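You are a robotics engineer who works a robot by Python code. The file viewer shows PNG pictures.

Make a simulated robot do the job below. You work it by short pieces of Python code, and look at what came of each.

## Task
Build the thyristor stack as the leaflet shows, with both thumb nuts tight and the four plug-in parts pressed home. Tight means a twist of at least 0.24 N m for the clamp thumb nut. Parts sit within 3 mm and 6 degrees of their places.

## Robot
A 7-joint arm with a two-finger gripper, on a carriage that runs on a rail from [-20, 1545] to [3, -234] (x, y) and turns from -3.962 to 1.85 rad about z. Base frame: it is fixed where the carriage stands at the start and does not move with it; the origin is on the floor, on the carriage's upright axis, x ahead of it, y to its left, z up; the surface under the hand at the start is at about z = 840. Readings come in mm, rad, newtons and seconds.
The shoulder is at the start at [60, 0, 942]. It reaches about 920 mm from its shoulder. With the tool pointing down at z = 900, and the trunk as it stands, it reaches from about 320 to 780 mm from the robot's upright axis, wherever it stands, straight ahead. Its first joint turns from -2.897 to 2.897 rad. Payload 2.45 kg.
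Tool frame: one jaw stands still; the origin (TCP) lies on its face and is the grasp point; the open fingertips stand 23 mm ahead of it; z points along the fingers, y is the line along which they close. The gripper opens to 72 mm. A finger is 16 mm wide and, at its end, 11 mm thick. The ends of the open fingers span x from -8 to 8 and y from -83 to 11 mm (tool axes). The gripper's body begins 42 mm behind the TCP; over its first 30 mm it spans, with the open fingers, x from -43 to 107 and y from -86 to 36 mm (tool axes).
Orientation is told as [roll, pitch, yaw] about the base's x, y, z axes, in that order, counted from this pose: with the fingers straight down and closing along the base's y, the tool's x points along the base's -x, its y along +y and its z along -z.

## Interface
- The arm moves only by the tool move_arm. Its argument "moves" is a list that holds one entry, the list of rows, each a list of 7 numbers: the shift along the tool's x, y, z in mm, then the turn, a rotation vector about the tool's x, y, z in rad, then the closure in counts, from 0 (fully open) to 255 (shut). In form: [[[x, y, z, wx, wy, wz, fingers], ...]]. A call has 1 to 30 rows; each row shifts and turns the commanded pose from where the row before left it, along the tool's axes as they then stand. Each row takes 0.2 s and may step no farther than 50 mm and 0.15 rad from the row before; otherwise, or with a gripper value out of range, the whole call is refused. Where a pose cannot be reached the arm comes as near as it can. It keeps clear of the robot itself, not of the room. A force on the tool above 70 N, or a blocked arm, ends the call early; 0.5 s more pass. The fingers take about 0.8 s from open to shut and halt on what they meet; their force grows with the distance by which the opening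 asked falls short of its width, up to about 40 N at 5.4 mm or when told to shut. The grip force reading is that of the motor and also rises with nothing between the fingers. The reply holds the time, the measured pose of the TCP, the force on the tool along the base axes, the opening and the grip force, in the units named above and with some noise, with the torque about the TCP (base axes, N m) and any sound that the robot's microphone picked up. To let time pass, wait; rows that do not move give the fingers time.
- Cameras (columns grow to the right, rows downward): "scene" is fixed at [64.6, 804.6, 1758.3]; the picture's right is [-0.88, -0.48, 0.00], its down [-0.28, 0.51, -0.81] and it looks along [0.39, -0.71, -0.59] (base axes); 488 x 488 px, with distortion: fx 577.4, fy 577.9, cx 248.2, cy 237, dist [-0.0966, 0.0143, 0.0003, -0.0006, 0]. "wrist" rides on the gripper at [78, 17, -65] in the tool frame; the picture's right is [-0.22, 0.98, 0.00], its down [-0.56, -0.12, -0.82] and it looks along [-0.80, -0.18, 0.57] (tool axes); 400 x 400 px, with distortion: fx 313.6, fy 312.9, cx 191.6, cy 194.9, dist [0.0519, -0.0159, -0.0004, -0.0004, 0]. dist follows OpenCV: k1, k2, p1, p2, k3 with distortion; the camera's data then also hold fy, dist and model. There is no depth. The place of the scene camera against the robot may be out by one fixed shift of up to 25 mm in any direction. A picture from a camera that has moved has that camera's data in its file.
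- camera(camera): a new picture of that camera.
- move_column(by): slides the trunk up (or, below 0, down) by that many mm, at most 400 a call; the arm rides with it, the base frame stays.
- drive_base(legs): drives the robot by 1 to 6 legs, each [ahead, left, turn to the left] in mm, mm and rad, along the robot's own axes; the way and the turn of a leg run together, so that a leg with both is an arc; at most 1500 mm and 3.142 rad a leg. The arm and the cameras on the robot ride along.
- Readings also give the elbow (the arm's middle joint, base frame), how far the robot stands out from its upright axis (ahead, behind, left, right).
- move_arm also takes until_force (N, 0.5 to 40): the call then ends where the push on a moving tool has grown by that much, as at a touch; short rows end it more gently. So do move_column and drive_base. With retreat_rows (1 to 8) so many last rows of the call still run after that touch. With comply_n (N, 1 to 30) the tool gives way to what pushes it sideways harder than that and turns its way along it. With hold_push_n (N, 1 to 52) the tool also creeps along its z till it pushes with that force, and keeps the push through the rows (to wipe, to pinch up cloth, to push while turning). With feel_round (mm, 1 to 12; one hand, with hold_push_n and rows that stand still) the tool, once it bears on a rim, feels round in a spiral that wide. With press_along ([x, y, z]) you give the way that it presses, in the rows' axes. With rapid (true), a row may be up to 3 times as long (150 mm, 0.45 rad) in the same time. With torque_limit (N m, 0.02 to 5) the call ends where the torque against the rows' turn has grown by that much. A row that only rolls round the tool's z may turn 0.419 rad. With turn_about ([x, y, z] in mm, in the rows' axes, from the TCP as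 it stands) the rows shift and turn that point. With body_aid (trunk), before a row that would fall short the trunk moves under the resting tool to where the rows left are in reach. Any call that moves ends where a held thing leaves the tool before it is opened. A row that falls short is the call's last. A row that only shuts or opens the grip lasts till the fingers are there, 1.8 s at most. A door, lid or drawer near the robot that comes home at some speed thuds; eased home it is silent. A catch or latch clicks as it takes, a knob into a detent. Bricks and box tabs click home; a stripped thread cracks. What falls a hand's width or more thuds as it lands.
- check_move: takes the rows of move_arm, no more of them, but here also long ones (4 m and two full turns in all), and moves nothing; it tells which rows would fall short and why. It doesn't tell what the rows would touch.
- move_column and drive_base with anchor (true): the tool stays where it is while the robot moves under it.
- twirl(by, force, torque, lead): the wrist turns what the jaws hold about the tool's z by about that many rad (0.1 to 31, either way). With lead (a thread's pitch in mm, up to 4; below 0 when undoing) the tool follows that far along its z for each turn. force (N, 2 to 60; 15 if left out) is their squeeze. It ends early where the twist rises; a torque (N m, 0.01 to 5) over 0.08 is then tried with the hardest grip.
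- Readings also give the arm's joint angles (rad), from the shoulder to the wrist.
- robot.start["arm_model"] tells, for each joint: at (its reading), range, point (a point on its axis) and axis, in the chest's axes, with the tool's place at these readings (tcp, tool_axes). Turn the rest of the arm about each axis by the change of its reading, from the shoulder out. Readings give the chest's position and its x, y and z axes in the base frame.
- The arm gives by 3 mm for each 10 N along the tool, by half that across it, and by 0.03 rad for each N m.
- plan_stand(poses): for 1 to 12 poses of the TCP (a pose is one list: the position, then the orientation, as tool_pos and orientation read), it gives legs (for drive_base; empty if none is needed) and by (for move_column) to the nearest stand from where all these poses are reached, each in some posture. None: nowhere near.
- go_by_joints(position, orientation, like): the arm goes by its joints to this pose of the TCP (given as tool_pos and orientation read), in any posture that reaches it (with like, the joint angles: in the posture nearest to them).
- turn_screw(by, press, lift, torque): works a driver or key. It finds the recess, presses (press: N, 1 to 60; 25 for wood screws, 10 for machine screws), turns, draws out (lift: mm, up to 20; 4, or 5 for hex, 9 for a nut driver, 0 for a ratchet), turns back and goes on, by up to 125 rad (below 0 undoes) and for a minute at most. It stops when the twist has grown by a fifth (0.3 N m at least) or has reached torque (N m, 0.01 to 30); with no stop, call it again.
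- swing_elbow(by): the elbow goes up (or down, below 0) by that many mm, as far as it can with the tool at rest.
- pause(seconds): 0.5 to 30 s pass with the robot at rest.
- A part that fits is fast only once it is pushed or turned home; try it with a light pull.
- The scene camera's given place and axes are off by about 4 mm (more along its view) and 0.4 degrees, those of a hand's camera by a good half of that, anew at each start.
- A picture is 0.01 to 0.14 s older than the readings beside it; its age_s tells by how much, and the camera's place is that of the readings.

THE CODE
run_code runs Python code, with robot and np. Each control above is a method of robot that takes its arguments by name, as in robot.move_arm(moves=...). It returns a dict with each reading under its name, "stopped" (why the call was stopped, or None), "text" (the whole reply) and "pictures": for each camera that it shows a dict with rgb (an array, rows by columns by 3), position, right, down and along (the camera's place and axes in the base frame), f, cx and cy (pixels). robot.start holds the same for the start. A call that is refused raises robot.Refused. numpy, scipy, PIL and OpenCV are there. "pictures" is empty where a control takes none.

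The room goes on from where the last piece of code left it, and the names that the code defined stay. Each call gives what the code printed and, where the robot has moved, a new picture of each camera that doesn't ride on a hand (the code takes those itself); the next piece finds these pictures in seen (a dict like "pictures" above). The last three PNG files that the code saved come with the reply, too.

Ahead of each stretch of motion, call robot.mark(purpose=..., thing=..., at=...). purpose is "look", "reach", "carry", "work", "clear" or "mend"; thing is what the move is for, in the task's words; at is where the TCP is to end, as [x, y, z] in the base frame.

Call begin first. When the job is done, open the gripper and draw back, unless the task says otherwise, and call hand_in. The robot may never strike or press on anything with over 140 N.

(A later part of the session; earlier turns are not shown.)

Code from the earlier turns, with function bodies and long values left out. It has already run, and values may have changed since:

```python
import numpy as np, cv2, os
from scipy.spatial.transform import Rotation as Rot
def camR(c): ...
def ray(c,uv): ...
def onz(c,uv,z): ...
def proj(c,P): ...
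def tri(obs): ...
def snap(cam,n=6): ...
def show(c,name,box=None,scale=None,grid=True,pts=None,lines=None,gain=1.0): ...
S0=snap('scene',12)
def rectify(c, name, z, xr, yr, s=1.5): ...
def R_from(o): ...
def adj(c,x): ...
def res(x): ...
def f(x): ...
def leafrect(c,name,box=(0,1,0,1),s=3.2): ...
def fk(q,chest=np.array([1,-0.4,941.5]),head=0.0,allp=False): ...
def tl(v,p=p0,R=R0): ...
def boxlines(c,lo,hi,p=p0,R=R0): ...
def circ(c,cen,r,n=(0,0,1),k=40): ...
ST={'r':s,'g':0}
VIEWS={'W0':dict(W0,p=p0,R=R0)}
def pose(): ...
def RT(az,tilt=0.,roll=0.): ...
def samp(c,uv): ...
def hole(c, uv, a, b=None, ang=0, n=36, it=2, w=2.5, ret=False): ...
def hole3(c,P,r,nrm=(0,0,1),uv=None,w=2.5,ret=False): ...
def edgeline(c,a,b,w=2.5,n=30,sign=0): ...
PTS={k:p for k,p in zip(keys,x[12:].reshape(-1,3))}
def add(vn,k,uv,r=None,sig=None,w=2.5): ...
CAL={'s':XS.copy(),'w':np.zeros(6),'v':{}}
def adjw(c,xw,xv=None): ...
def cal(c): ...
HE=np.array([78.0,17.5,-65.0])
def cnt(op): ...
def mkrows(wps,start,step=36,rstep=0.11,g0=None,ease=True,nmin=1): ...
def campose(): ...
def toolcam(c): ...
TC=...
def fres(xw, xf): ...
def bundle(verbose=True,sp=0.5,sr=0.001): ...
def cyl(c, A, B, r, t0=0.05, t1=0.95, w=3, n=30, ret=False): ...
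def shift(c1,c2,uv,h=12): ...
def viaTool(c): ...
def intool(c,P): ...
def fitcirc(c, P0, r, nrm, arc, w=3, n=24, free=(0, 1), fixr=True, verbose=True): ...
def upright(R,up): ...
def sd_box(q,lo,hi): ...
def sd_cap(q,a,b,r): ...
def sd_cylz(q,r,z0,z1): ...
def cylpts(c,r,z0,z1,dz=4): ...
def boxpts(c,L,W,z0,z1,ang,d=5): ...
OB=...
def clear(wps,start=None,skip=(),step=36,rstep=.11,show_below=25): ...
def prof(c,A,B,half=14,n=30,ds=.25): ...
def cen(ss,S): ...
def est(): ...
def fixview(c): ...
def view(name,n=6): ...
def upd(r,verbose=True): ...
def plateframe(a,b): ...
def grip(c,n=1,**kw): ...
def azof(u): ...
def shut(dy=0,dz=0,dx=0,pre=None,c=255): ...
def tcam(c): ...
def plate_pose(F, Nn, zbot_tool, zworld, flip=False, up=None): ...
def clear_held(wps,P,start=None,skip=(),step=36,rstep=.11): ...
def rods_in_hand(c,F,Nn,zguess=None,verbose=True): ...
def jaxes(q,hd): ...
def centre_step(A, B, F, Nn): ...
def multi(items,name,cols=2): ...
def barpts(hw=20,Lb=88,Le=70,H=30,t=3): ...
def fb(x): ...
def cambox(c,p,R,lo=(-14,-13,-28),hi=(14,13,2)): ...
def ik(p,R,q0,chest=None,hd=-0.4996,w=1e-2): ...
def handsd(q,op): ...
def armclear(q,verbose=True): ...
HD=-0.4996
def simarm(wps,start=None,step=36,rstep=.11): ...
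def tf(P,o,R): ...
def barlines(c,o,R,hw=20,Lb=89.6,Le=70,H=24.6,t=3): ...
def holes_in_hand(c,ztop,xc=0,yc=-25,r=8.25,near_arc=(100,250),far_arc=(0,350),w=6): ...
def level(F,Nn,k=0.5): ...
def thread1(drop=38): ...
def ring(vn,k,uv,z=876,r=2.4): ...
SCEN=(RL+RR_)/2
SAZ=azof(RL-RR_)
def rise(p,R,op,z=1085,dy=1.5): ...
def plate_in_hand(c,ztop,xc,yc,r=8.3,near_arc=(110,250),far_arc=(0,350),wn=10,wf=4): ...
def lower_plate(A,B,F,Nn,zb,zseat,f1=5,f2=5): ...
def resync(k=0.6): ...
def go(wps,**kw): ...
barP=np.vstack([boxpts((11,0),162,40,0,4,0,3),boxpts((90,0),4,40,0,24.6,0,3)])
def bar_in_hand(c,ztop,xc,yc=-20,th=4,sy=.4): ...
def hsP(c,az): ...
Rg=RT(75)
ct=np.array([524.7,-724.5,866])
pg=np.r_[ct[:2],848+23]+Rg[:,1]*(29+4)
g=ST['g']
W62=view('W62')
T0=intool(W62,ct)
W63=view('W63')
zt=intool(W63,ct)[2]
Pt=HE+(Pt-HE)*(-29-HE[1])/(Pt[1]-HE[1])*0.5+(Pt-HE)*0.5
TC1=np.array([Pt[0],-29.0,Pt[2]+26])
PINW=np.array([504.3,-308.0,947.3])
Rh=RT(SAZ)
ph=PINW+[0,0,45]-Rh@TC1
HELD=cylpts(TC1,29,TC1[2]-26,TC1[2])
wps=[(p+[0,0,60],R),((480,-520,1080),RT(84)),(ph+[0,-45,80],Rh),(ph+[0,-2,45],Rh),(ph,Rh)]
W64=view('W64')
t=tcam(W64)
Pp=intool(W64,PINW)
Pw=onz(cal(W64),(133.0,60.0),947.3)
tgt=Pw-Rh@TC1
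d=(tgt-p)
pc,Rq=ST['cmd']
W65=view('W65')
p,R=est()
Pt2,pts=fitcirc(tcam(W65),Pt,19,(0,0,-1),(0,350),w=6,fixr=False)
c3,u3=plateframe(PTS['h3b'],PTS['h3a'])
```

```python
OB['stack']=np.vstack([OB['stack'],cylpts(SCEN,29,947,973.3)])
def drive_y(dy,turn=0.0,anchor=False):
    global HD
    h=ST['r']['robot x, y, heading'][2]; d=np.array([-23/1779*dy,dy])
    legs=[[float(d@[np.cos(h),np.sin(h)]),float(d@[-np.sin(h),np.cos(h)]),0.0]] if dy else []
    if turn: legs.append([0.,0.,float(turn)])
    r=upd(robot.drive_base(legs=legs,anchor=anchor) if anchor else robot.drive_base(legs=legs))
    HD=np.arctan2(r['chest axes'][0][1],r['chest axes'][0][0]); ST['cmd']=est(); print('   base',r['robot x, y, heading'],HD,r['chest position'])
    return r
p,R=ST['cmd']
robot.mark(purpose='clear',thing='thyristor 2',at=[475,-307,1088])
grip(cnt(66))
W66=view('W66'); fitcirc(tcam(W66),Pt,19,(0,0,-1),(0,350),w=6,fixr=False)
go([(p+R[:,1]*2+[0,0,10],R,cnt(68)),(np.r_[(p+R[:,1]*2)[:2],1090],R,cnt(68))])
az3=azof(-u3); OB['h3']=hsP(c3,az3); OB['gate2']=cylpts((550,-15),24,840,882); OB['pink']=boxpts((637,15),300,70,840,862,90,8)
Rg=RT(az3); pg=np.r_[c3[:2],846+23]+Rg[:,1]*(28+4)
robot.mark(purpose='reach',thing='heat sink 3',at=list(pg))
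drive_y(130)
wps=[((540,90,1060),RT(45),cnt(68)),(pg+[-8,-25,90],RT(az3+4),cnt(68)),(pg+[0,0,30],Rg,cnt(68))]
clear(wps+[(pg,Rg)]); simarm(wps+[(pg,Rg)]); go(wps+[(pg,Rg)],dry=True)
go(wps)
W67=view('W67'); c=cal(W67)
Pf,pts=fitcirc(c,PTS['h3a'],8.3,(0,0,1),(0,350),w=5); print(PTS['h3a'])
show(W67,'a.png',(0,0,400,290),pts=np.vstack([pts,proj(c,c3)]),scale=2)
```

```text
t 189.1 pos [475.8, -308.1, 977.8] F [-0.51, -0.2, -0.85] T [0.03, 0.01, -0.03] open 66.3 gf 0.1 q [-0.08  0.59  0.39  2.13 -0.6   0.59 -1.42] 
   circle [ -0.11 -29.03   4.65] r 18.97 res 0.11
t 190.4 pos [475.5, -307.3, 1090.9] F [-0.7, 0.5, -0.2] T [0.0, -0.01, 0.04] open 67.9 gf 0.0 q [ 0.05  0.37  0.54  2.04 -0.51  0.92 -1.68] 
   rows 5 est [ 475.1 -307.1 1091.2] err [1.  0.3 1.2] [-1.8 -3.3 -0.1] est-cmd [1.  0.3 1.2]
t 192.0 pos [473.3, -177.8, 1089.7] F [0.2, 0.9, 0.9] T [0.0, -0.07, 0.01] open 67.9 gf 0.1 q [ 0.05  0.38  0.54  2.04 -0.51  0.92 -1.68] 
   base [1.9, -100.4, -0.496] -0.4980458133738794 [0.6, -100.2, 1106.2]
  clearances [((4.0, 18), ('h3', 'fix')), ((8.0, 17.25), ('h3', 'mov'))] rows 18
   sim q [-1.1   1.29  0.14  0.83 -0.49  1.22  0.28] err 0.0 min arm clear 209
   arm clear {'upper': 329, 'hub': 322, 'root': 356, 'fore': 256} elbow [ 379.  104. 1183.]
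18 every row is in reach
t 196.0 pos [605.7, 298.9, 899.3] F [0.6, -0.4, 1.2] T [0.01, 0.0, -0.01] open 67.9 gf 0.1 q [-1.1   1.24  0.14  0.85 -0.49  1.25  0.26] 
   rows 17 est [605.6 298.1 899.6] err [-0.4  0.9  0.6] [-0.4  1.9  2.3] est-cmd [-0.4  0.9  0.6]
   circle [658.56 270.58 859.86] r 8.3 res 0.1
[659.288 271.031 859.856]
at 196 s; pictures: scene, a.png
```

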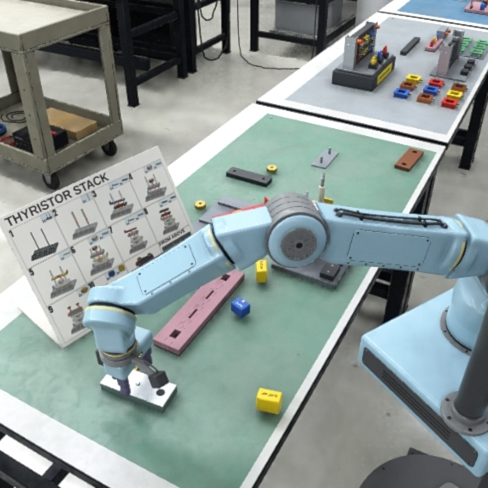

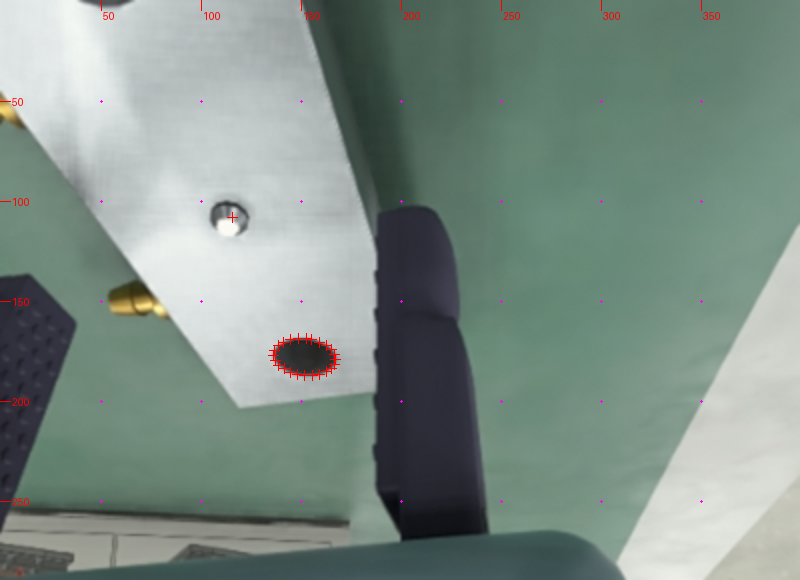

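```python
m=c3+[-0.7,-0.5,0]; m[2]=860
pg=np.r_[m[:2],846.5+23]+Rg[:,1]*(28+2.5)
r=go([(pg,Rg)],start='est',step=14)
W68=view('W68'); zt=intool(W68,m); F,Nn,pts=plate_in_hand(W68,zt[2],zt[0],zt[1],near_arc=(175,285))
gap=-(F[1]+Nn[1])/2-28; print(gap)
shut(dy=-max(gap-0.4,0),pre=cnt(62))
W69=view('W69'); zt=intool(W69,m); F,Nn,pts=plate_in_hand(W69,zt[2],(F[0]+Nn[0])/2,-28,near_arc=(175,285))
show(W69,'a.png',(0,0,400,280),pts=pts,scale=2)
```

```text
t 197.1 pos [606.5, 294.0, 867.5] F [0.0, 0.2, -0.3] T [0.0, 0.0, 0.02] open 67.9 gf 0.0 q [-1.1   1.28  0.14  0.85 -0.48  1.2   0.28] 
   rows 4 est [605.9 294.2 868. ] err [ 0.4 -1.1 -1.5] [-0.3  2.9  1.5] est-cmd [ 0.2 -0.7 -1.2]
   F [-49.87 -30.24   8.31] N [ 50.12 -29.09   7.89] res [ 0.3  0.1 -0.1 -0.2  0.2 -0.4 -0.7  1.1]
1.6630868845248727
t 198.2 pos [606.6, 293.5, 867.8] F [-0.7, -0.4, -0.3] T [0.1, -0.13, -0.02] open 55.7 gf 39.5 q [-1.1   1.28  0.14  0.85 -0.48  1.2   0.28] 
   F [-49.9  -28.41   8.7 ] N [ 50.1  -27.66   8.49] res [ 0.1  0.1 -0.2 -0.   0.5 -0.2 -0.1  0.8]
at 198 s; pictures: scene, a.png
```

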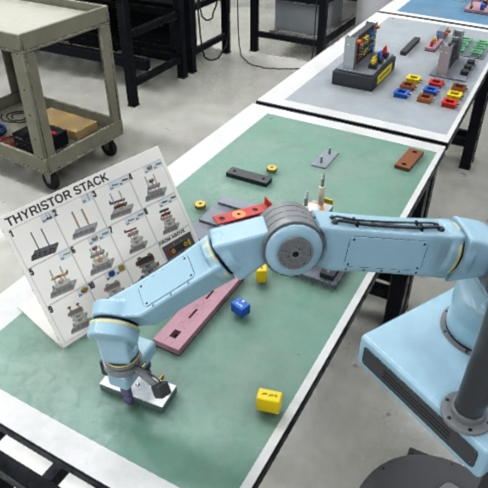

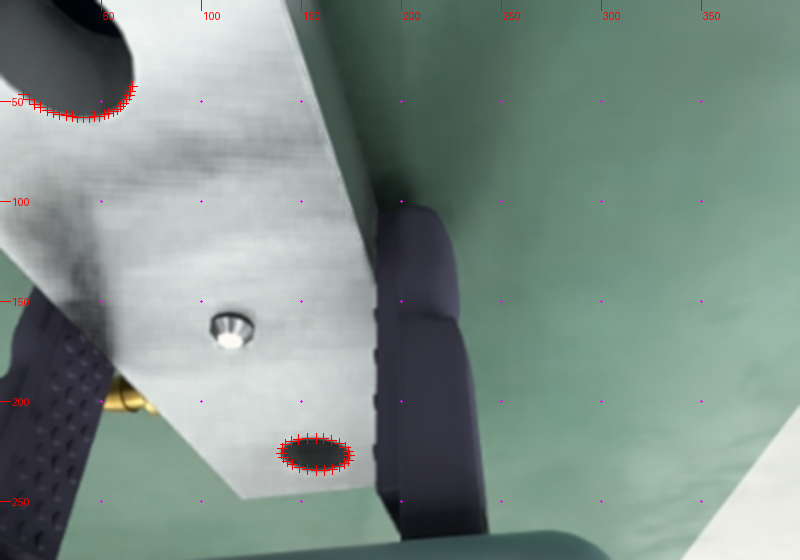

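```python
del OB['h3']
zb=(F[2]+Nn[2])/2+20
ph,Rh=plate_pose(*level(F,Nn,0.3),zb,1052); print(ph,azof(-Rh[:,0]))
HELD=boxpts((0,-28),140,56,zb-20,zb,0)
p,R=ST['cmd']
wps=[(p+[-5,-8,55],R),((530,60,1050),RT(48)),(ph+[-2,131,26],Rh)]
clear_held(wps,HELD); clear(wps); simarm(wps)
robot.mark(purpose='carry',thing='heat sink 3',at=list(ph-[0,0,79]))
go(wps)
drive_y(-135)
go([(ph,Rh)],step=20)
r=thread1(39)
W70=view('W70'); A,B,pts=rods_in_hand(W70,F,Nn); show(W70,'a.png',(0,0,260,280),pts=pts,scale=3)
print(shift(W69,W70,(115,164),12))
```

```text
[ 475.963 -309.109 1080.596] 90.99884552051495
  held clearances {} rows 17
  clearances [] rows 17
   sim q [ 0.06  0.35  0.55  2.01 -0.5   0.98 -1.73] err 0.0 min arm clear 218
   arm clear {'upper': 396, 'hub': 467, 'root': 390, 'fore': 218} elbow [ 209. -202. 1477.]
t 202.1 pos [472.7, -177.8, 1103.4] F [0.6, -0.2, -3.6] T [0.0, 0.1, 0.03] open 55.7 gf 40.0 q [ 0.06  0.35  0.55  2.02 -0.5   0.97 -1.72] 
   rows 17 est [ 473.6 -178.5 1103.9] err [-0.4 -0.4 -2.7] [-0.5 -1.  -1.7] est-cmd [-0.4 -0.4 -2.7]
t 203.5 pos [474.4, -311.4, 1102.5] F [0.7, -0.6, -3.2] T [0.01, 0.1, -0.01] open 55.7 gf 39.4 q [ 0.06  0.35  0.55  2.02 -0.5   0.97 -1.72] 
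   base [2.9, -233.7, -0.495] -0.4981336627314746 [1.6, -232.1, 1106.3]
t 204.3 pos [476.0, -308.5, 1080.4] F [-0.9, -0.3, -3.7] T [0.0, 0.12, -0.04] open 55.7 gf 39.8 q [ 0.04  0.39  0.53  2.05 -0.52  0.9  -1.66] 
   rows 2 est [ 476.8 -307.9 1081. ] err [0.8 1.2 0.4] [-0.   0.2 -2.2] est-cmd [0.8 1.2 0.4]
t 206.4 pos [475.9, -307.9, 1041.6] F [-0.6, -0.4, -3.0] T [-0.02, 0.09, 0.01] open 55.7 gf 39.0 q [ 0.    0.46  0.49  2.09 -0.55  0.78 -1.57] 
   rows 6 est [ 475.8 -308.4 1041.7] err [-0.6  0.1 -0.1] [-0.9  1.2 -1.5] est-cmd [-0.6  0.1 -0.1]
   circle [-48.95 -28.8   -2.4 ] r 2.94 res 0.09
   circle [ 50.1  -28.46  -2.36] r 3.0 res 0.24
   dz [0.59] rods [-50.13 -29.22  -1.82] [ 49.83 -28.89  -1.78] minus holes: far [-0.24 -0.81] near [-0.27 -1.23]
[-0.369  0.041]
at 206 s; pictures: scene, a.png
```

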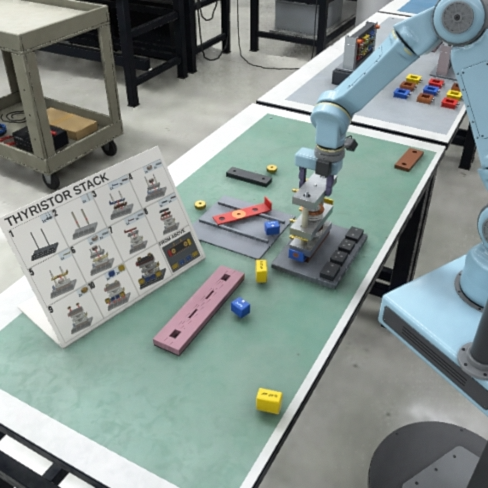

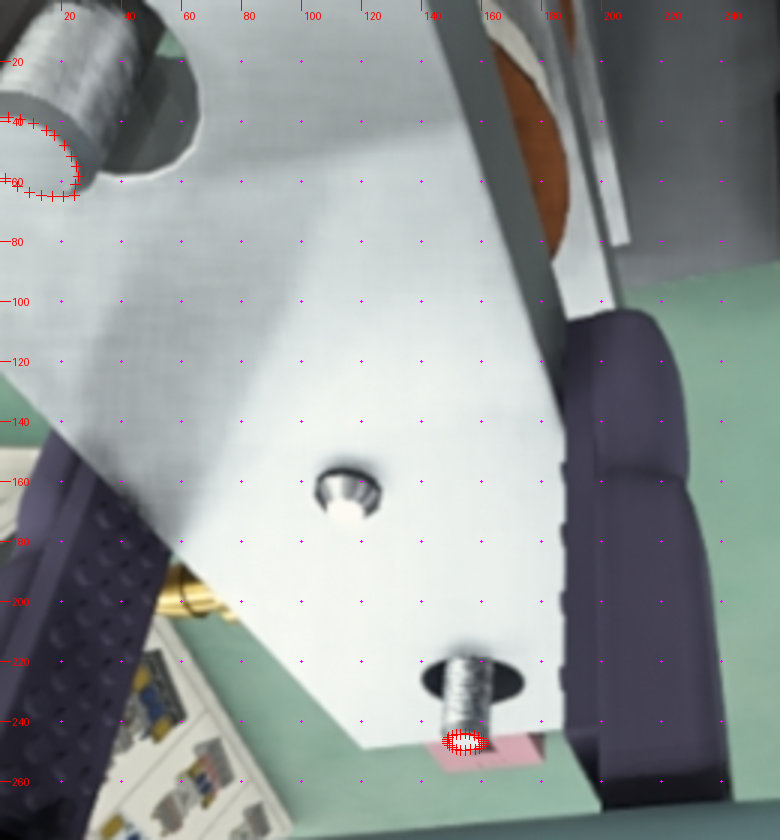

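```python
r=lower_plate(A,B,F,Nn,zb,973.3)
W71=view('W71')
S9=snap('scene',8); multi([(W71,(0,0,400,290),2),(S9,(275,185,345,270),7)],'a.png')
for nm,uv in [('railR near',(253.6,144.3)),('railR far',(261.5,219.5)),('railL near',(330.5,131.5)),('railL far',(317.5,213))]: print(nm,onz(cal('W0'),uv,856))
cr,ur=plateframe(PTS['r1'],PTS['r2']); print(cr,azof(ur),np.linalg.norm(PTS['r1']-PTS['r2']))
```

```text
corr [-0.25 -1.02  0.  ] yaw mrad -4.2
t 208.0 pos [476.6, -307.6, 1022.0] F [0.2, -0.1, -3.1] T [-0.02, 0.09, -0.02] open 55.7 gf 39.4 q [-0.02  0.5   0.47  2.1  -0.56  0.73 -1.53] 
   rows 5 est [ 476.  -308.  1021.9] err [-1.1  0.4  0.1] [0.9 3.5 3.3] est-cmd [-1.1  0.4  0.1]
t 208.6 pos [476.0, -308.8, 1009.1] F [0.1, 0.4, -2.5] T [-0.02, 0.09, -0.01] open 55.7 gf 39.5 q [-0.03  0.52  0.45  2.11 -0.58  0.69 -1.5 ] 
   rows 1 est [ 477.  -307.9 1009.6] err [ 0.4  0.2 -0.3] [-0.3  2.3  1.3] est-cmd [ 0.4  0.2 -0.3]
t 210.1 pos [476.6, -308.2, 1001.2] F [0.0, -0.8, -3.1] T [0.01, 0.08, -0.01] open 55.7 gf 38.9 q [-0.04  0.54  0.44  2.12 -0.59  0.66 -1.48] STOP stopped in row 5: the force on the tool changed by as much as was asked; the commanded pose now lies on the row's line, as far along as the tool got
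   rows 5 est [ 476.8 -308.5 1001.6] err [ 0.1 -0.5  7.9] [-1.6 -2.6  1.2] est-cmd [ 0.1 -0.5  0. ]
underside z 972.962108418356
railR near [ 608.137 -377.535  856.   ]
railR far [ 817.831 -375.171  856.   ]
railL near [ 606.882 -279.408  856.   ]
railL far [ 816.161 -274.796  856.   ]
[ 733.246 -339.808  859.963] -125.59359685369344 100.81610265643401
at 210 s; pictures: scene, a.png
```

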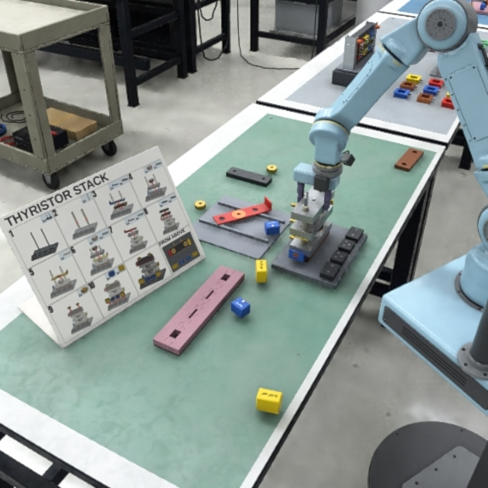

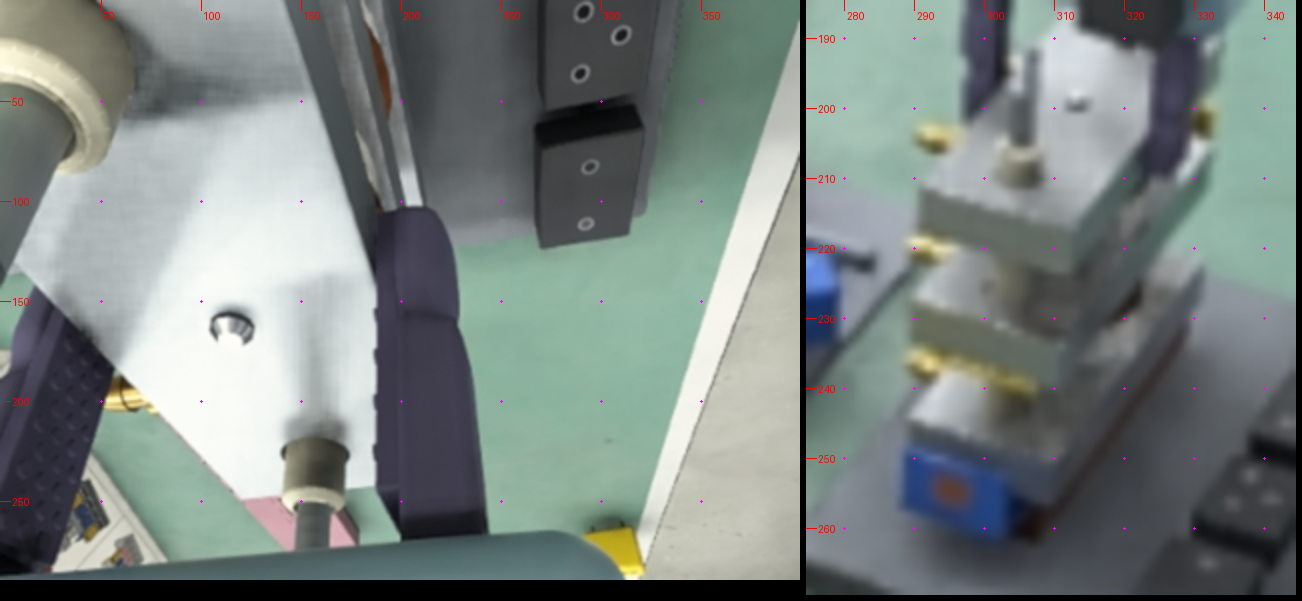

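```python
OB['stack']=np.vstack([OB['stack'],hsP(SCEN,SAZ)+[0,0,133]])
RRd=Rot.from_euler('z',azof(ur),degrees=True).as_matrix(); ored=np.r_[cr[:2],856]; OB['red']=tf(barP,ored,RRd)
OB['rack']=np.vstack([boxpts((718,-320),230,215,842,846,0,10),boxpts((713,-376.3),212,7,846,856,0,3),boxpts((712,-277),212,7,846,856,0,3)])
Rg=RT(azof(-ur)); pg=np.r_[cr[:2],854.5+23]+Rg[:,1]*24+Rg[:,0]*3
p,R=ST['cmd']
wps=[(p+R[:,1]*1.5+[0,0,8],R,cnt(64)),(np.r_[(p+R[:,1]*1.5)[:2],1080],R,cnt(64)),((600,-315,1085),RT(72),cnt(56)),(pg+[-15,0,90],Rg,cnt(52)),(pg+[0,0,16],Rg,cnt(52))]
g=ST['g'];ST['g']=cnt(64); clear(wps+[(pg,Rg)],start=(p,R)); simarm(wps+[(pg,Rg)]); go(wps,dry=True); ST['g']=g
robot.mark(purpose='clear',thing='heat sink 3',at=list(wps[1][0]))
grip(cnt(64))
robot.mark(purpose='reach',thing='red bus bar',at=list(pg))
go(wps)
W72=view('W72'); zt=intool(W72,ored+[0,0,4]); print(zt)
F,Nn,pts=bar_in_hand(W72,zt[2],zt[0],zt[1],th=0,sy=3); show(W72,'a.png',(0,0,400,280),pts=pts,scale=3)
```

```text
clearances [((-0.5, 0.25), ('stack', 'fix')), ((1.7, 14), ('rack', 'mov')), ((4.0, 14), ('red', 'fix')), ((7.6, 0.75), ('stack', 'mov')), ((8.0, 14), ('red', 'mov')), ((8.5, 14), ('rack', 'fix')), ((12.9, 0.25), ('rodL', 'box'))] rows 14
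   sim q [-0.27  1.17  0.26  1.11 -0.59  1.06 -1.16] err 0.0 min arm clear 100
   arm clear {'upper': 147, 'hub': 142, 'root': 108, 'fore': 100} elbow [ 435. -338. 1231.]
14 every row is in reach
t 210.6 pos [476.4, -308.2, 1001.2] F [-0.42, -0.13, -1.13] T [0.03, -0.01, 0.0] open 64.4 gf 0.0 q [-0.04  0.54  0.44  2.12 -0.59  0.66 -1.48] 
t 213.9 pos [711.7, -328.7, 893.9] F [0.5, 0.4, 0.4] T [0.03, 0.02, 0.02] open 51.8 gf 0.0 q [-0.26  1.14  0.27  1.12 -0.6   1.07 -1.16] 
   rows 14 est [ 711.4 -328.2  894. ] err [-0.6  0.   0.5] [ 3.  -1.9  0.7] est-cmd [-0.6  0.   0.5]
[ -3.178 -24.516  34.033]
   F [-52.97 -23.27  34.5 ] N [ 47.03 -23.94  34.02] res [-0.  -0.2  0.2 -0.5 -0.1  0.4  0.3 -0.2  0.3 -0.7]
at 214 s; pictures: scene, a.png
```

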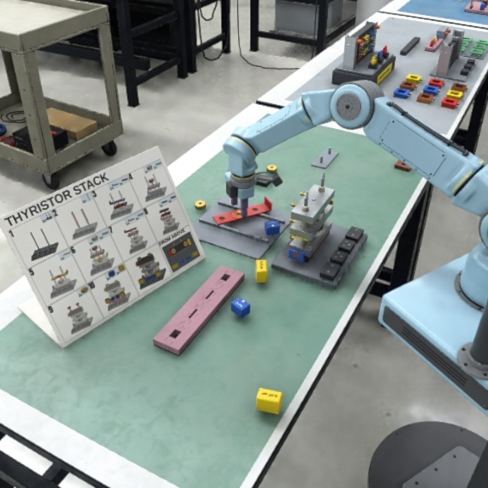

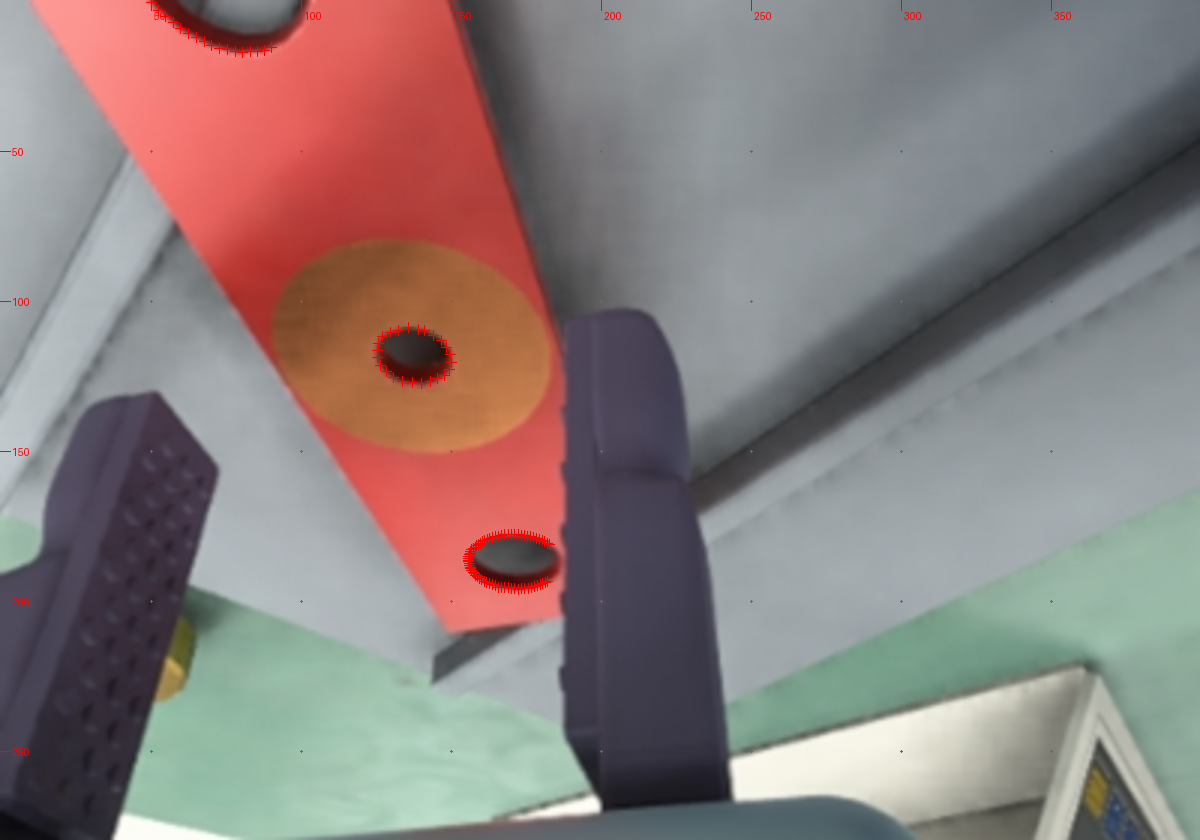

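```python
p,R=ST['cmd']; m=(F+Nn)/2
R2=R@Rot.from_rotvec([0,0,np.arctan2((Nn-F)[1],(Nn-F)[0])]).as_matrix()
p2=p+R@[m[0]+0.5,m[1]+22.5,0]
r=go([(p2+[0,0,-7],R2,cnt(47)),(p2+[0,0,-16.5],R2,cnt(47))],step=4,until_force=3)
W73=view('W73'); zt=intool(W73,ored+[0,0,4]); print(zt)
F,Nn,pts=bar_in_hand(W73,zt[2],-0.5,-22.5,th=0,sy=3); show(W73,'a.png',(0,0,300,280),pts=pts,scale=3)
```

```text
t 215.4 pos [714.5, -328.0, 877.1] F [-0.5, 0.0, -1.1] T [-0.03, 0.03, 0.01] open 46.3 gf 0.0 q [-0.27  1.17  0.27  1.1  -0.6   1.06 -1.16] 
   rows 6 est [ 714.8 -327.7  877.5] err [ 0.8 -0.9  0.2] [-0.3 -1.4  0.9] est-cmd [ 0.8 -0.9  0.2]
[ -0.712 -22.007  17.553]
   F [-50.92 -21.44  17.76] N [ 49.08 -21.85  17.2 ] res [ 0.4 -0.2  0.8 -0.4 -0.7  0.3 -0.1 -0.3  0.3 -0.4]
at 215 s; pictures: scene, a.png
```

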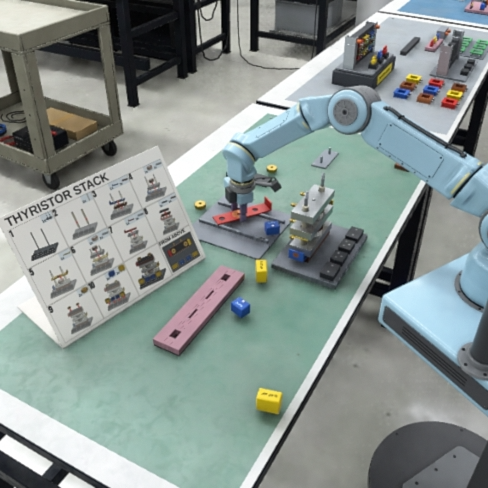

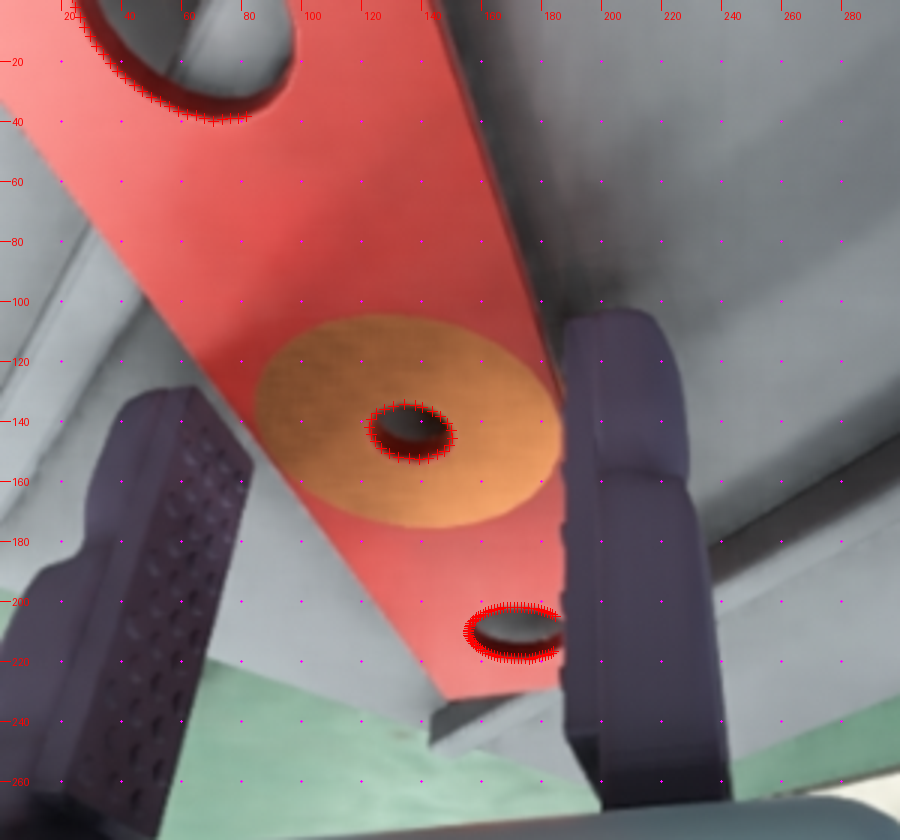

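```python
shut(dy=-1.3,pre=cnt(43))
p,R=ST['cmd']
robot.mark(purpose='carry',thing='red bus bar',at=[524,-308,1016])
go([(p+[0,0,45],R)],step=22)
W74=view('W74'); F,Nn,pts=bar_in_hand(W74,17.5,-0.9,-20,th=0); show(W74,'b.png',(0,0,260,280),pts=pts,scale=2)
del OB['red']
zb=(F[2]+Nn[2])/2+4
ph,Rh=plate_pose(*level(F,Nn,.3),zb,1052,flip=True); print(ph,azof(-Rh[:,0]))
HELD=(barP*[1,1,-1])+[(F[0]+Nn[0])/2,-20,zb]
wps=[((700,-322,1010),RT(20)),((640,-312,1100),RT(-35)),(ph+[35,0,34],RT(-78)),(ph+[3,0,16],Rh),(ph,Rh)]
clear_held(wps,HELD,rstep=.135); clear(wps+[(ph-[0,0,59],Rh)],rstep=.135); simarm(wps+[(ph-[0,0,59],Rh)],rstep=.135)
```

```text
t 216.2 pos [715.0, -327.5, 877.0] F [0.1, -0.8, 0.1] T [0.02, 0.0, -0.04] open 39.6 gf 40.0 q [-0.27  1.18  0.27  1.09 -0.6   1.06 -1.17] 
t 217.5 pos [714.9, -327.4, 921.6] F [0.6, -0.3, -2.6] T [0.06, 0.04, 0.0] open 39.6 gf 40.3 q [-0.26  1.1   0.28  1.1  -0.6   1.13 -1.2 ] 
   rows 4 est [ 715.  -327.3  921.8] err [-0.5  0.7 -0.6] [4.3 0.2 3. ] est-cmd [-0.5  0.7 -0.6]
   F [-51.24 -20.87  18.23] N [ 48.75 -19.89  18.58] res [-1.3  0.4 -2.8  0.   2.5 -0.1  1.3  0.2 -0.9  1. ]
[ 524.346 -307.09  1074.407] -88.87042068525723
  held clearances {'rodL': (12.1, 21), 'rodR': (12.0, 21)} rows 21
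  clearances [((-0.6, 22), ('stack', 'fix')), ((-0.6, 22), ('stack', 'mov')), ((19.5, 22), ('rodR', 'box'))] rows 22
   sim q [-0.61  0.57 -0.28  1.94  0.04  0.78  1.03] err 0.0 min arm clear 121
   arm clear {'upper': 338, 'hub': 378, 'root': 294, 'fore': 121} elbow [ 303. -244. 1429.]
at 217 s; pictures: scene, b.png
```

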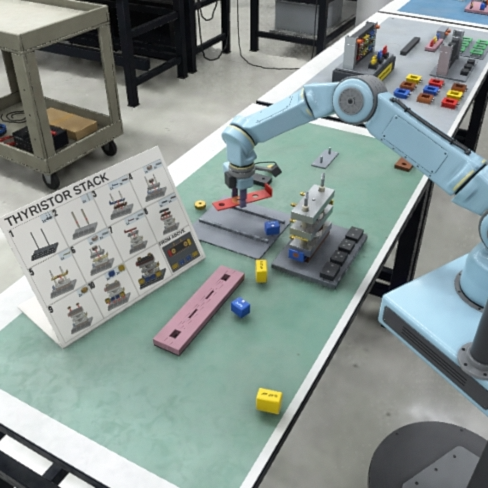

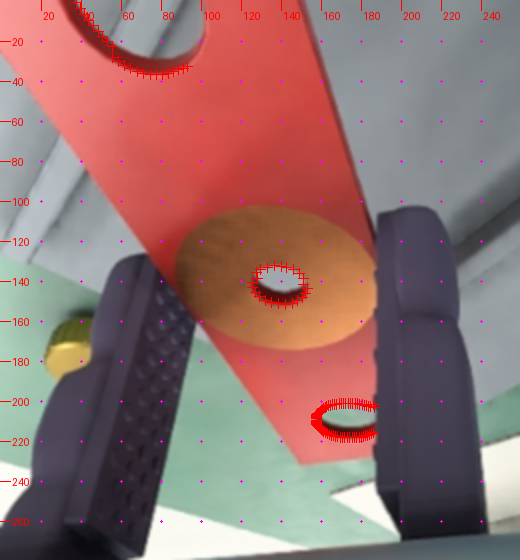

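```python
F,Nn,pts=bar_in_hand(W74,18.2,-0.9,-20,th=4)
zb=(F[2]+Nn[2])/2+4
ph,Rh=plate_pose(*level(F,Nn,.3),zb,1052,flip=True); print(ph,azof(-Rh[:,0]))
wps=[((700,-322,1010),RT(20)),((640,-312,1100),RT(-35)),(ph+[35,0,34],RT(-78)),(ph+[3,0,16],Rh),(ph,Rh)]
go(wps,rstep=.135)
r=thread1(39)
W75=view('W75'); A,B,pts2=rods_in_hand(W75,F,Nn); show(W75,'a.png',(0,0,260,280),pts=np.vstack([pts,pts2]),scale=3); print(shift(W74,W75,(139,142),10))
```

```text
F [-50.81 -20.52  18.05] N [ 49.19 -20.56  17.77] res [ 0.6 -0.4  0.9 -0.8 -0.5  0.6 -0.4 -0.1 -1.3 -0. ]
[ 524.526 -307.699 1073.908] -89.45509715536767
t 222.1 pos [524.5, -306.5, 1074.6] F [0.3, 0.1, -3.0] T [-0.02, -0.03, -0.01] open 39.6 gf 39.7 q [-0.64  0.47 -0.32  1.89 -0.06  0.94  1.04] 
   rows 21 est [ 524.4 -306.6 1074.8] err [-0.1  1.1  0.9] [-8.6 -2.6 -2.5] est-cmd [-0.1  1.1  0.9]
t 224.1 pos [525.7, -306.9, 1033.9] F [0.1, 0.2, -2.1] T [-0.08, -0.01, 0.01] open 39.6 gf 40.1 q [-0.62  0.54 -0.29  1.92  0.01  0.83  1.04] 
   rows 6 est [ 525.7 -306.9 1034.4] err [ 1.3  0.3 -1. ] [3.8 1.8 1.1] est-cmd [ 1.3  0.3 -1. ]
   circle [-49.16 -21.95  -9.55] r 3.31 res 0.19
   circle [ 49.71 -21.56  -9.71] r 2.94 res 0.08
   dz [0.63] rods [-50.6  -22.39  -8.92] [ 49.37 -22.    -9.07] minus holes: far [ 0.21 -1.87] near [ 0.18 -1.44]
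[-0.233 -0.442]
at 224 s; pictures: scene, a.png
```

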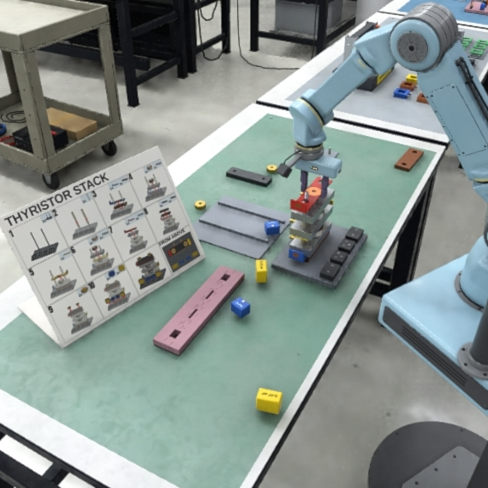

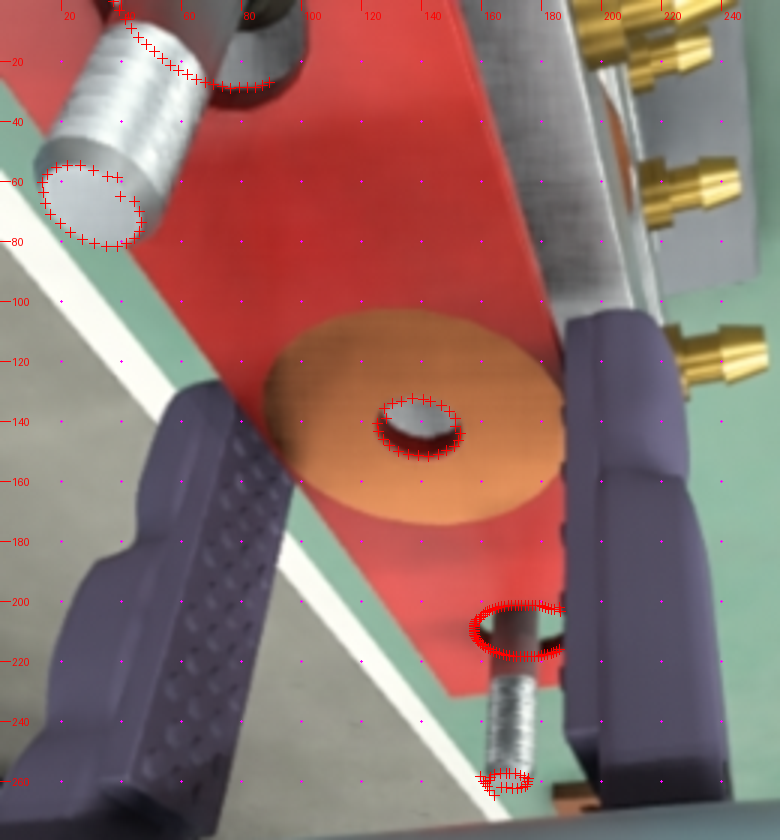

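```python
A2=A.copy(); A2[1]+=0.6
p,R=centre_step(A2,B,F,Nn)
r=go([(p+[0,0,-2],R),(p+[0,0,-25],R)],step=4,until_force=4)
print('underside z',est()[0][2]-zb)
W76=view('W76'); show(W76,'a.png',(0,0,260,280),scale=3)
show(S0,'b.png',(385,135,435,180),scale=12)
```

```text
corr [ 0.2  -1.36  0.  ] yaw mrad -1.7
t 226.2 pos [523.1, -307.4, 1016.3] F [0.0, -0.2, -2.4] T [-0.06, -0.05, 0.0] open 39.6 gf 40.4 q [-0.61  0.56 -0.28  1.95  0.04  0.77  1.04] STOP stopped in row 8: the force on the tool changed by as much as was asked; the commanded pose now lies on the row's line, as far along as the tool got
   rows 8 est [ 523.6 -307.3 1017. ] err [-0.2 -0.5  7.1] [ 1.9  2.2 -1.1] est-cmd [-0.2 -0.5  0. ]
underside z 995.0619282461835
at 226 s; pictures: scene, a.png, b.png
```

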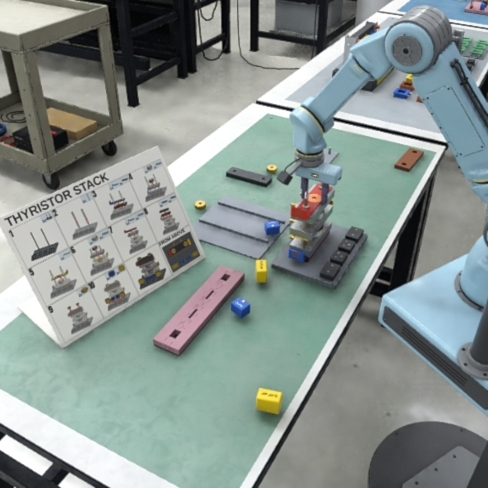

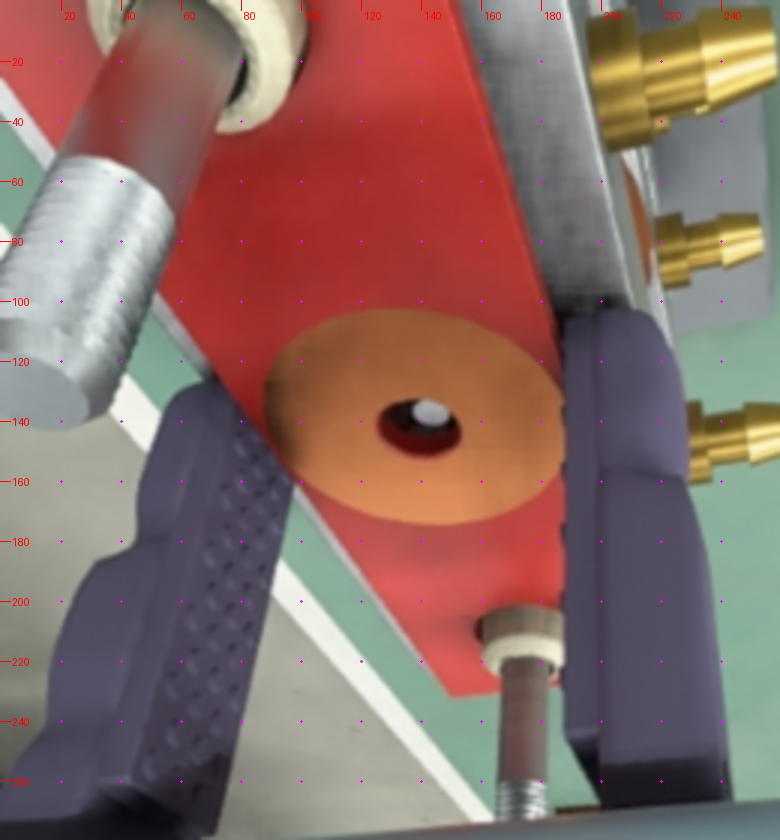

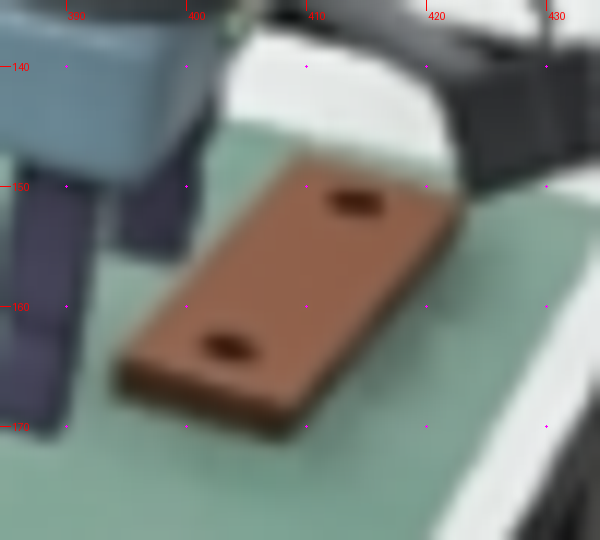

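```python
QV=np.eye(3)
def tcam(c):
    t=adjw(TC,CAL['w']); t['rgb']=c['rgb']
    for k in ['position','right','down','along']: t[k]=QV.T@t[k]
    return t
def intool(c,P):
    p,R=toolcam(VIEWS[c] if isinstance(c,str) else c); return (np.array(P)-p)@R@QV
def centre_step(A,B,F,Nn):
    p,R=ST['cmd']; R=R@QV; m=(F+Nn)/2; d=(A+B)/2-m; d[2]=0
    a=np.arctan2((B-A)[1],(B-A)[0])-np.arctan2((Nn-F)[1],(Nn-F)[0]); Q=Rot.from_rotvec([0,0,a]).as_matrix()
    print('   corr',d.round(2),'yaw mrad',round(a*1e3,1))
    return p+R@(d+m-Q@m),R@Q@QV.T
OB['stack']=np.vstack([OB['stack'],tf(barP,np.r_[SCEN[:2],993],Rot.from_euler('z',SAZ,degrees=True).as_matrix())])
PTS['br2a']=onz(cal('S0'),(403.6,163.4),852.8); PTS['br2b']=onz(cal('S0'),(414.2,151.3),852.8)
cb,ub=plateframe(PTS['br2b'],PTS['br2a']); print(cb,azof(ub),np.linalg.norm(PTS['br2b']-PTS['br2a']))
OB['br2']=boxpts(cb,140,50,840,853,azof(ub))
Rg=RT(azof(ub),12); pg=np.r_[cb[:2],845.5]-Rg[:,2]*23+Rg[:,1]*30
p,R=ST['cmd']
wps=[(p+R[:,1]*1.5+[0,0,8],R,cnt(48)),(np.r_[(p+R[:,1]*1.5)[:2],1085],R,cnt(50)),((490,-520,1085),RT(-90,4),cnt(62)),(pg+[6,50,105],Rg,cnt(64)),(pg+[0,6,32],Rg,cnt(64))]
g=ST['g'];ST['g']=cnt(48); clear(wps+[(pg,Rg)],start=(p,R)); simarm(wps+[(pg,Rg)]); go(wps+[(pg,Rg)],dry=True); ST['g']=g
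robot.mark(purpose='clear',thing='red bus bar',at=list(wps[1][0]))
grip(cnt(48))
W77=view('W77'); print('bar shift on release',shift(W76,W77,(139,142),14))
robot.mark(purpose='reach',thing='upper brown insulating block',at=list(pg))
go(wps)
W78=view('W78'); multi([(W78,(0,0,400,290),2,{'pts':proj(cal(W78),[PTS['br2a'],PTS['br2b']])}),(W77,(60,80,240,240),3)],'a.png')
```

```text
[ 417.598 -904.341  852.8  ] -93.9808249835982 99.08646529788795
  clearances [((1.7, 0.25), ('stack', 'fix')), ((4.9, 21.5), ('br2', 'fix')), ((5.8, 0.25), ('stack', 'mov')), ((9.1, 22), ('br2', 'mov')), ((19.4, 5), ('rodR', 'fix'))] rows 22
   sim q [ 0.41  1.43 -0.34  0.54 -0.1   1.21  0.27] err 0.0 min arm clear 140
   arm clear {'upper': 260, 'hub': 235, 'root': 271, 'fore': 320} elbow [ 294. -590. 1129.]
22 every row is in reach
t 226.7 pos [523.2, -307.4, 1016.3] F [0.47, 0.17, -0.73] T [-0.02, -0.03, 0.02] open 47.4 gf 0.0 q [-0.61  0.56 -0.28  1.95  0.04  0.77  1.04] 
bar shift on release [-0.592 -2.743]
t 231.5 pos [445.3, -895.9, 901.7] F [0.2, -0.9, 0.3] T [0.03, 0.03, -0.02] open 62.8 gf 0.0 q [ 0.4   1.33 -0.34  0.66 -0.09  1.18  0.26] 
   rows 22 est [ 446.9 -895.9  901.1] err [-0.9 -0.2  1.1] [ 0.4 -1.4  1.5] est-cmd [-0.9 -0.2  1.1]
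at 231 s; pictures: scene, a.png
```

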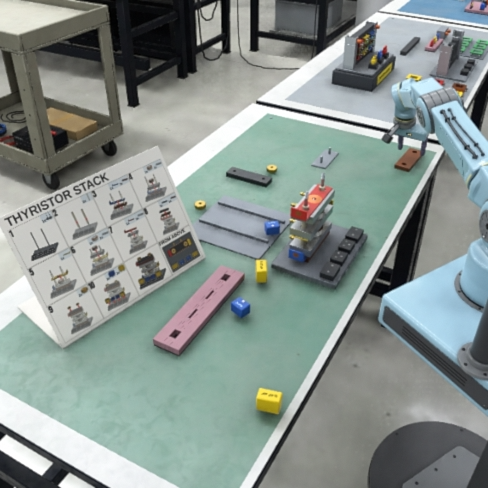

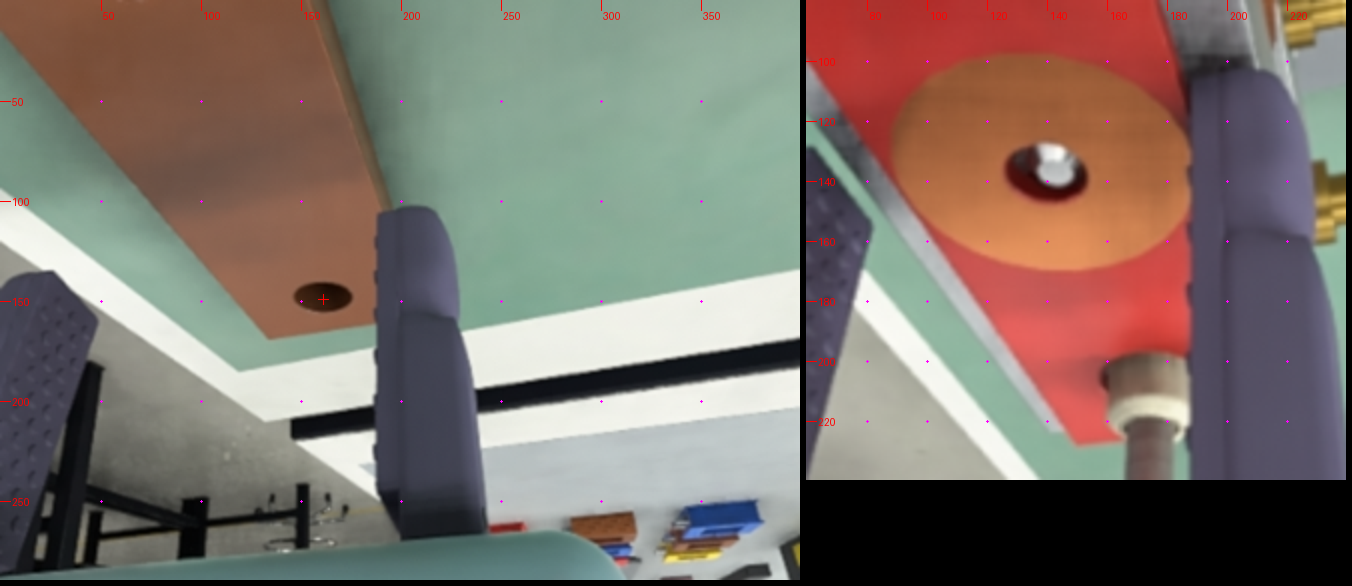

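```python
c=cal(W78); Pf,_=fitcirc(c,PTS['br2b'],8.3,(0,0,1),(0,350),w=4)
E=onz(c,edgeline(c,(8,25),(128,162),w=4),852.8); d=np.linalg.svd(E-E.mean(0))[2][0]; d*=np.sign(d@ub); print(azof(d),((E-Pf)@np.cross([0,0,1],d)).mean())
cb=Pf-50*d; Rg=RT(azof(d),12); QV=RT(0,12).T@RT(0,0)
pg=np.r_[cb[:2],845.5]-Rg[:,2]*23+Rg[:,1]*27.7
r=go([(pg,Rg)],start='est',step=12)
W79=view('W79'); zt=intool(W79,cb); print(zt); F,Nn,pts=plate_in_hand(W79,zt[2],zt[0],zt[1],near_arc=(150,240))
gap=-(F[1]+Nn[1])/2-25; print(gap)
shut(dy=-max(gap-0.4,0),pre=cnt(56))
W80=view('W80'); zt=intool(W80,cb); F,Nn,pts=plate_in_hand(W80,zt[2],(F[0]+Nn[0])/2,-25,near_arc=(140,250))
show(W80,'a.png',(0,0,300,280),pts=pts,scale=3)
```

```text
circle [ 414.4  -952.81  852.8 ] r 8.3 res 0.11
-93.7484138546645 -24.83957027687387
t 232.8 pos [445.7, -900.4, 867.3] F [1.0, -0.1, 0.6] T [-0.02, 0.0, 0.01] open 62.8 gf 0.1 q [ 0.41  1.41 -0.34  0.58 -0.09  1.17  0.27] 
   rows 4 est [ 444.6 -900.2  867.2] err [-1.  -0.2 -0.8] [-0.1 -1.  -6.3] est-cmd [-1.4 -0.3 -0.3]
[ -4.71  -26.687  14.369]
   F [-53.86 -27.62  13.14] N [ 46.14 -27.38  12.63] res [ 0.4 -0.2  0.5 -0.5 -2.1 -0.5 -2.   0.2]
2.497658674461814
t 234.1 pos [444.6, -899.3, 867.7] F [-0.4, 1.3, 4.6] T [0.27, 0.01, 0.03] open 49.5 gf 38.7 q [ 0.41  1.4  -0.33  0.6  -0.09  1.16  0.27] 
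   F [-54.67 -24.94  14.52] N [ 45.33 -25.21  14.54] res [-0.  -0.   0.1 -0.1 -0.4  0.  -0.2 -0.3]
at 234 s; pictures: scene, a.png
```

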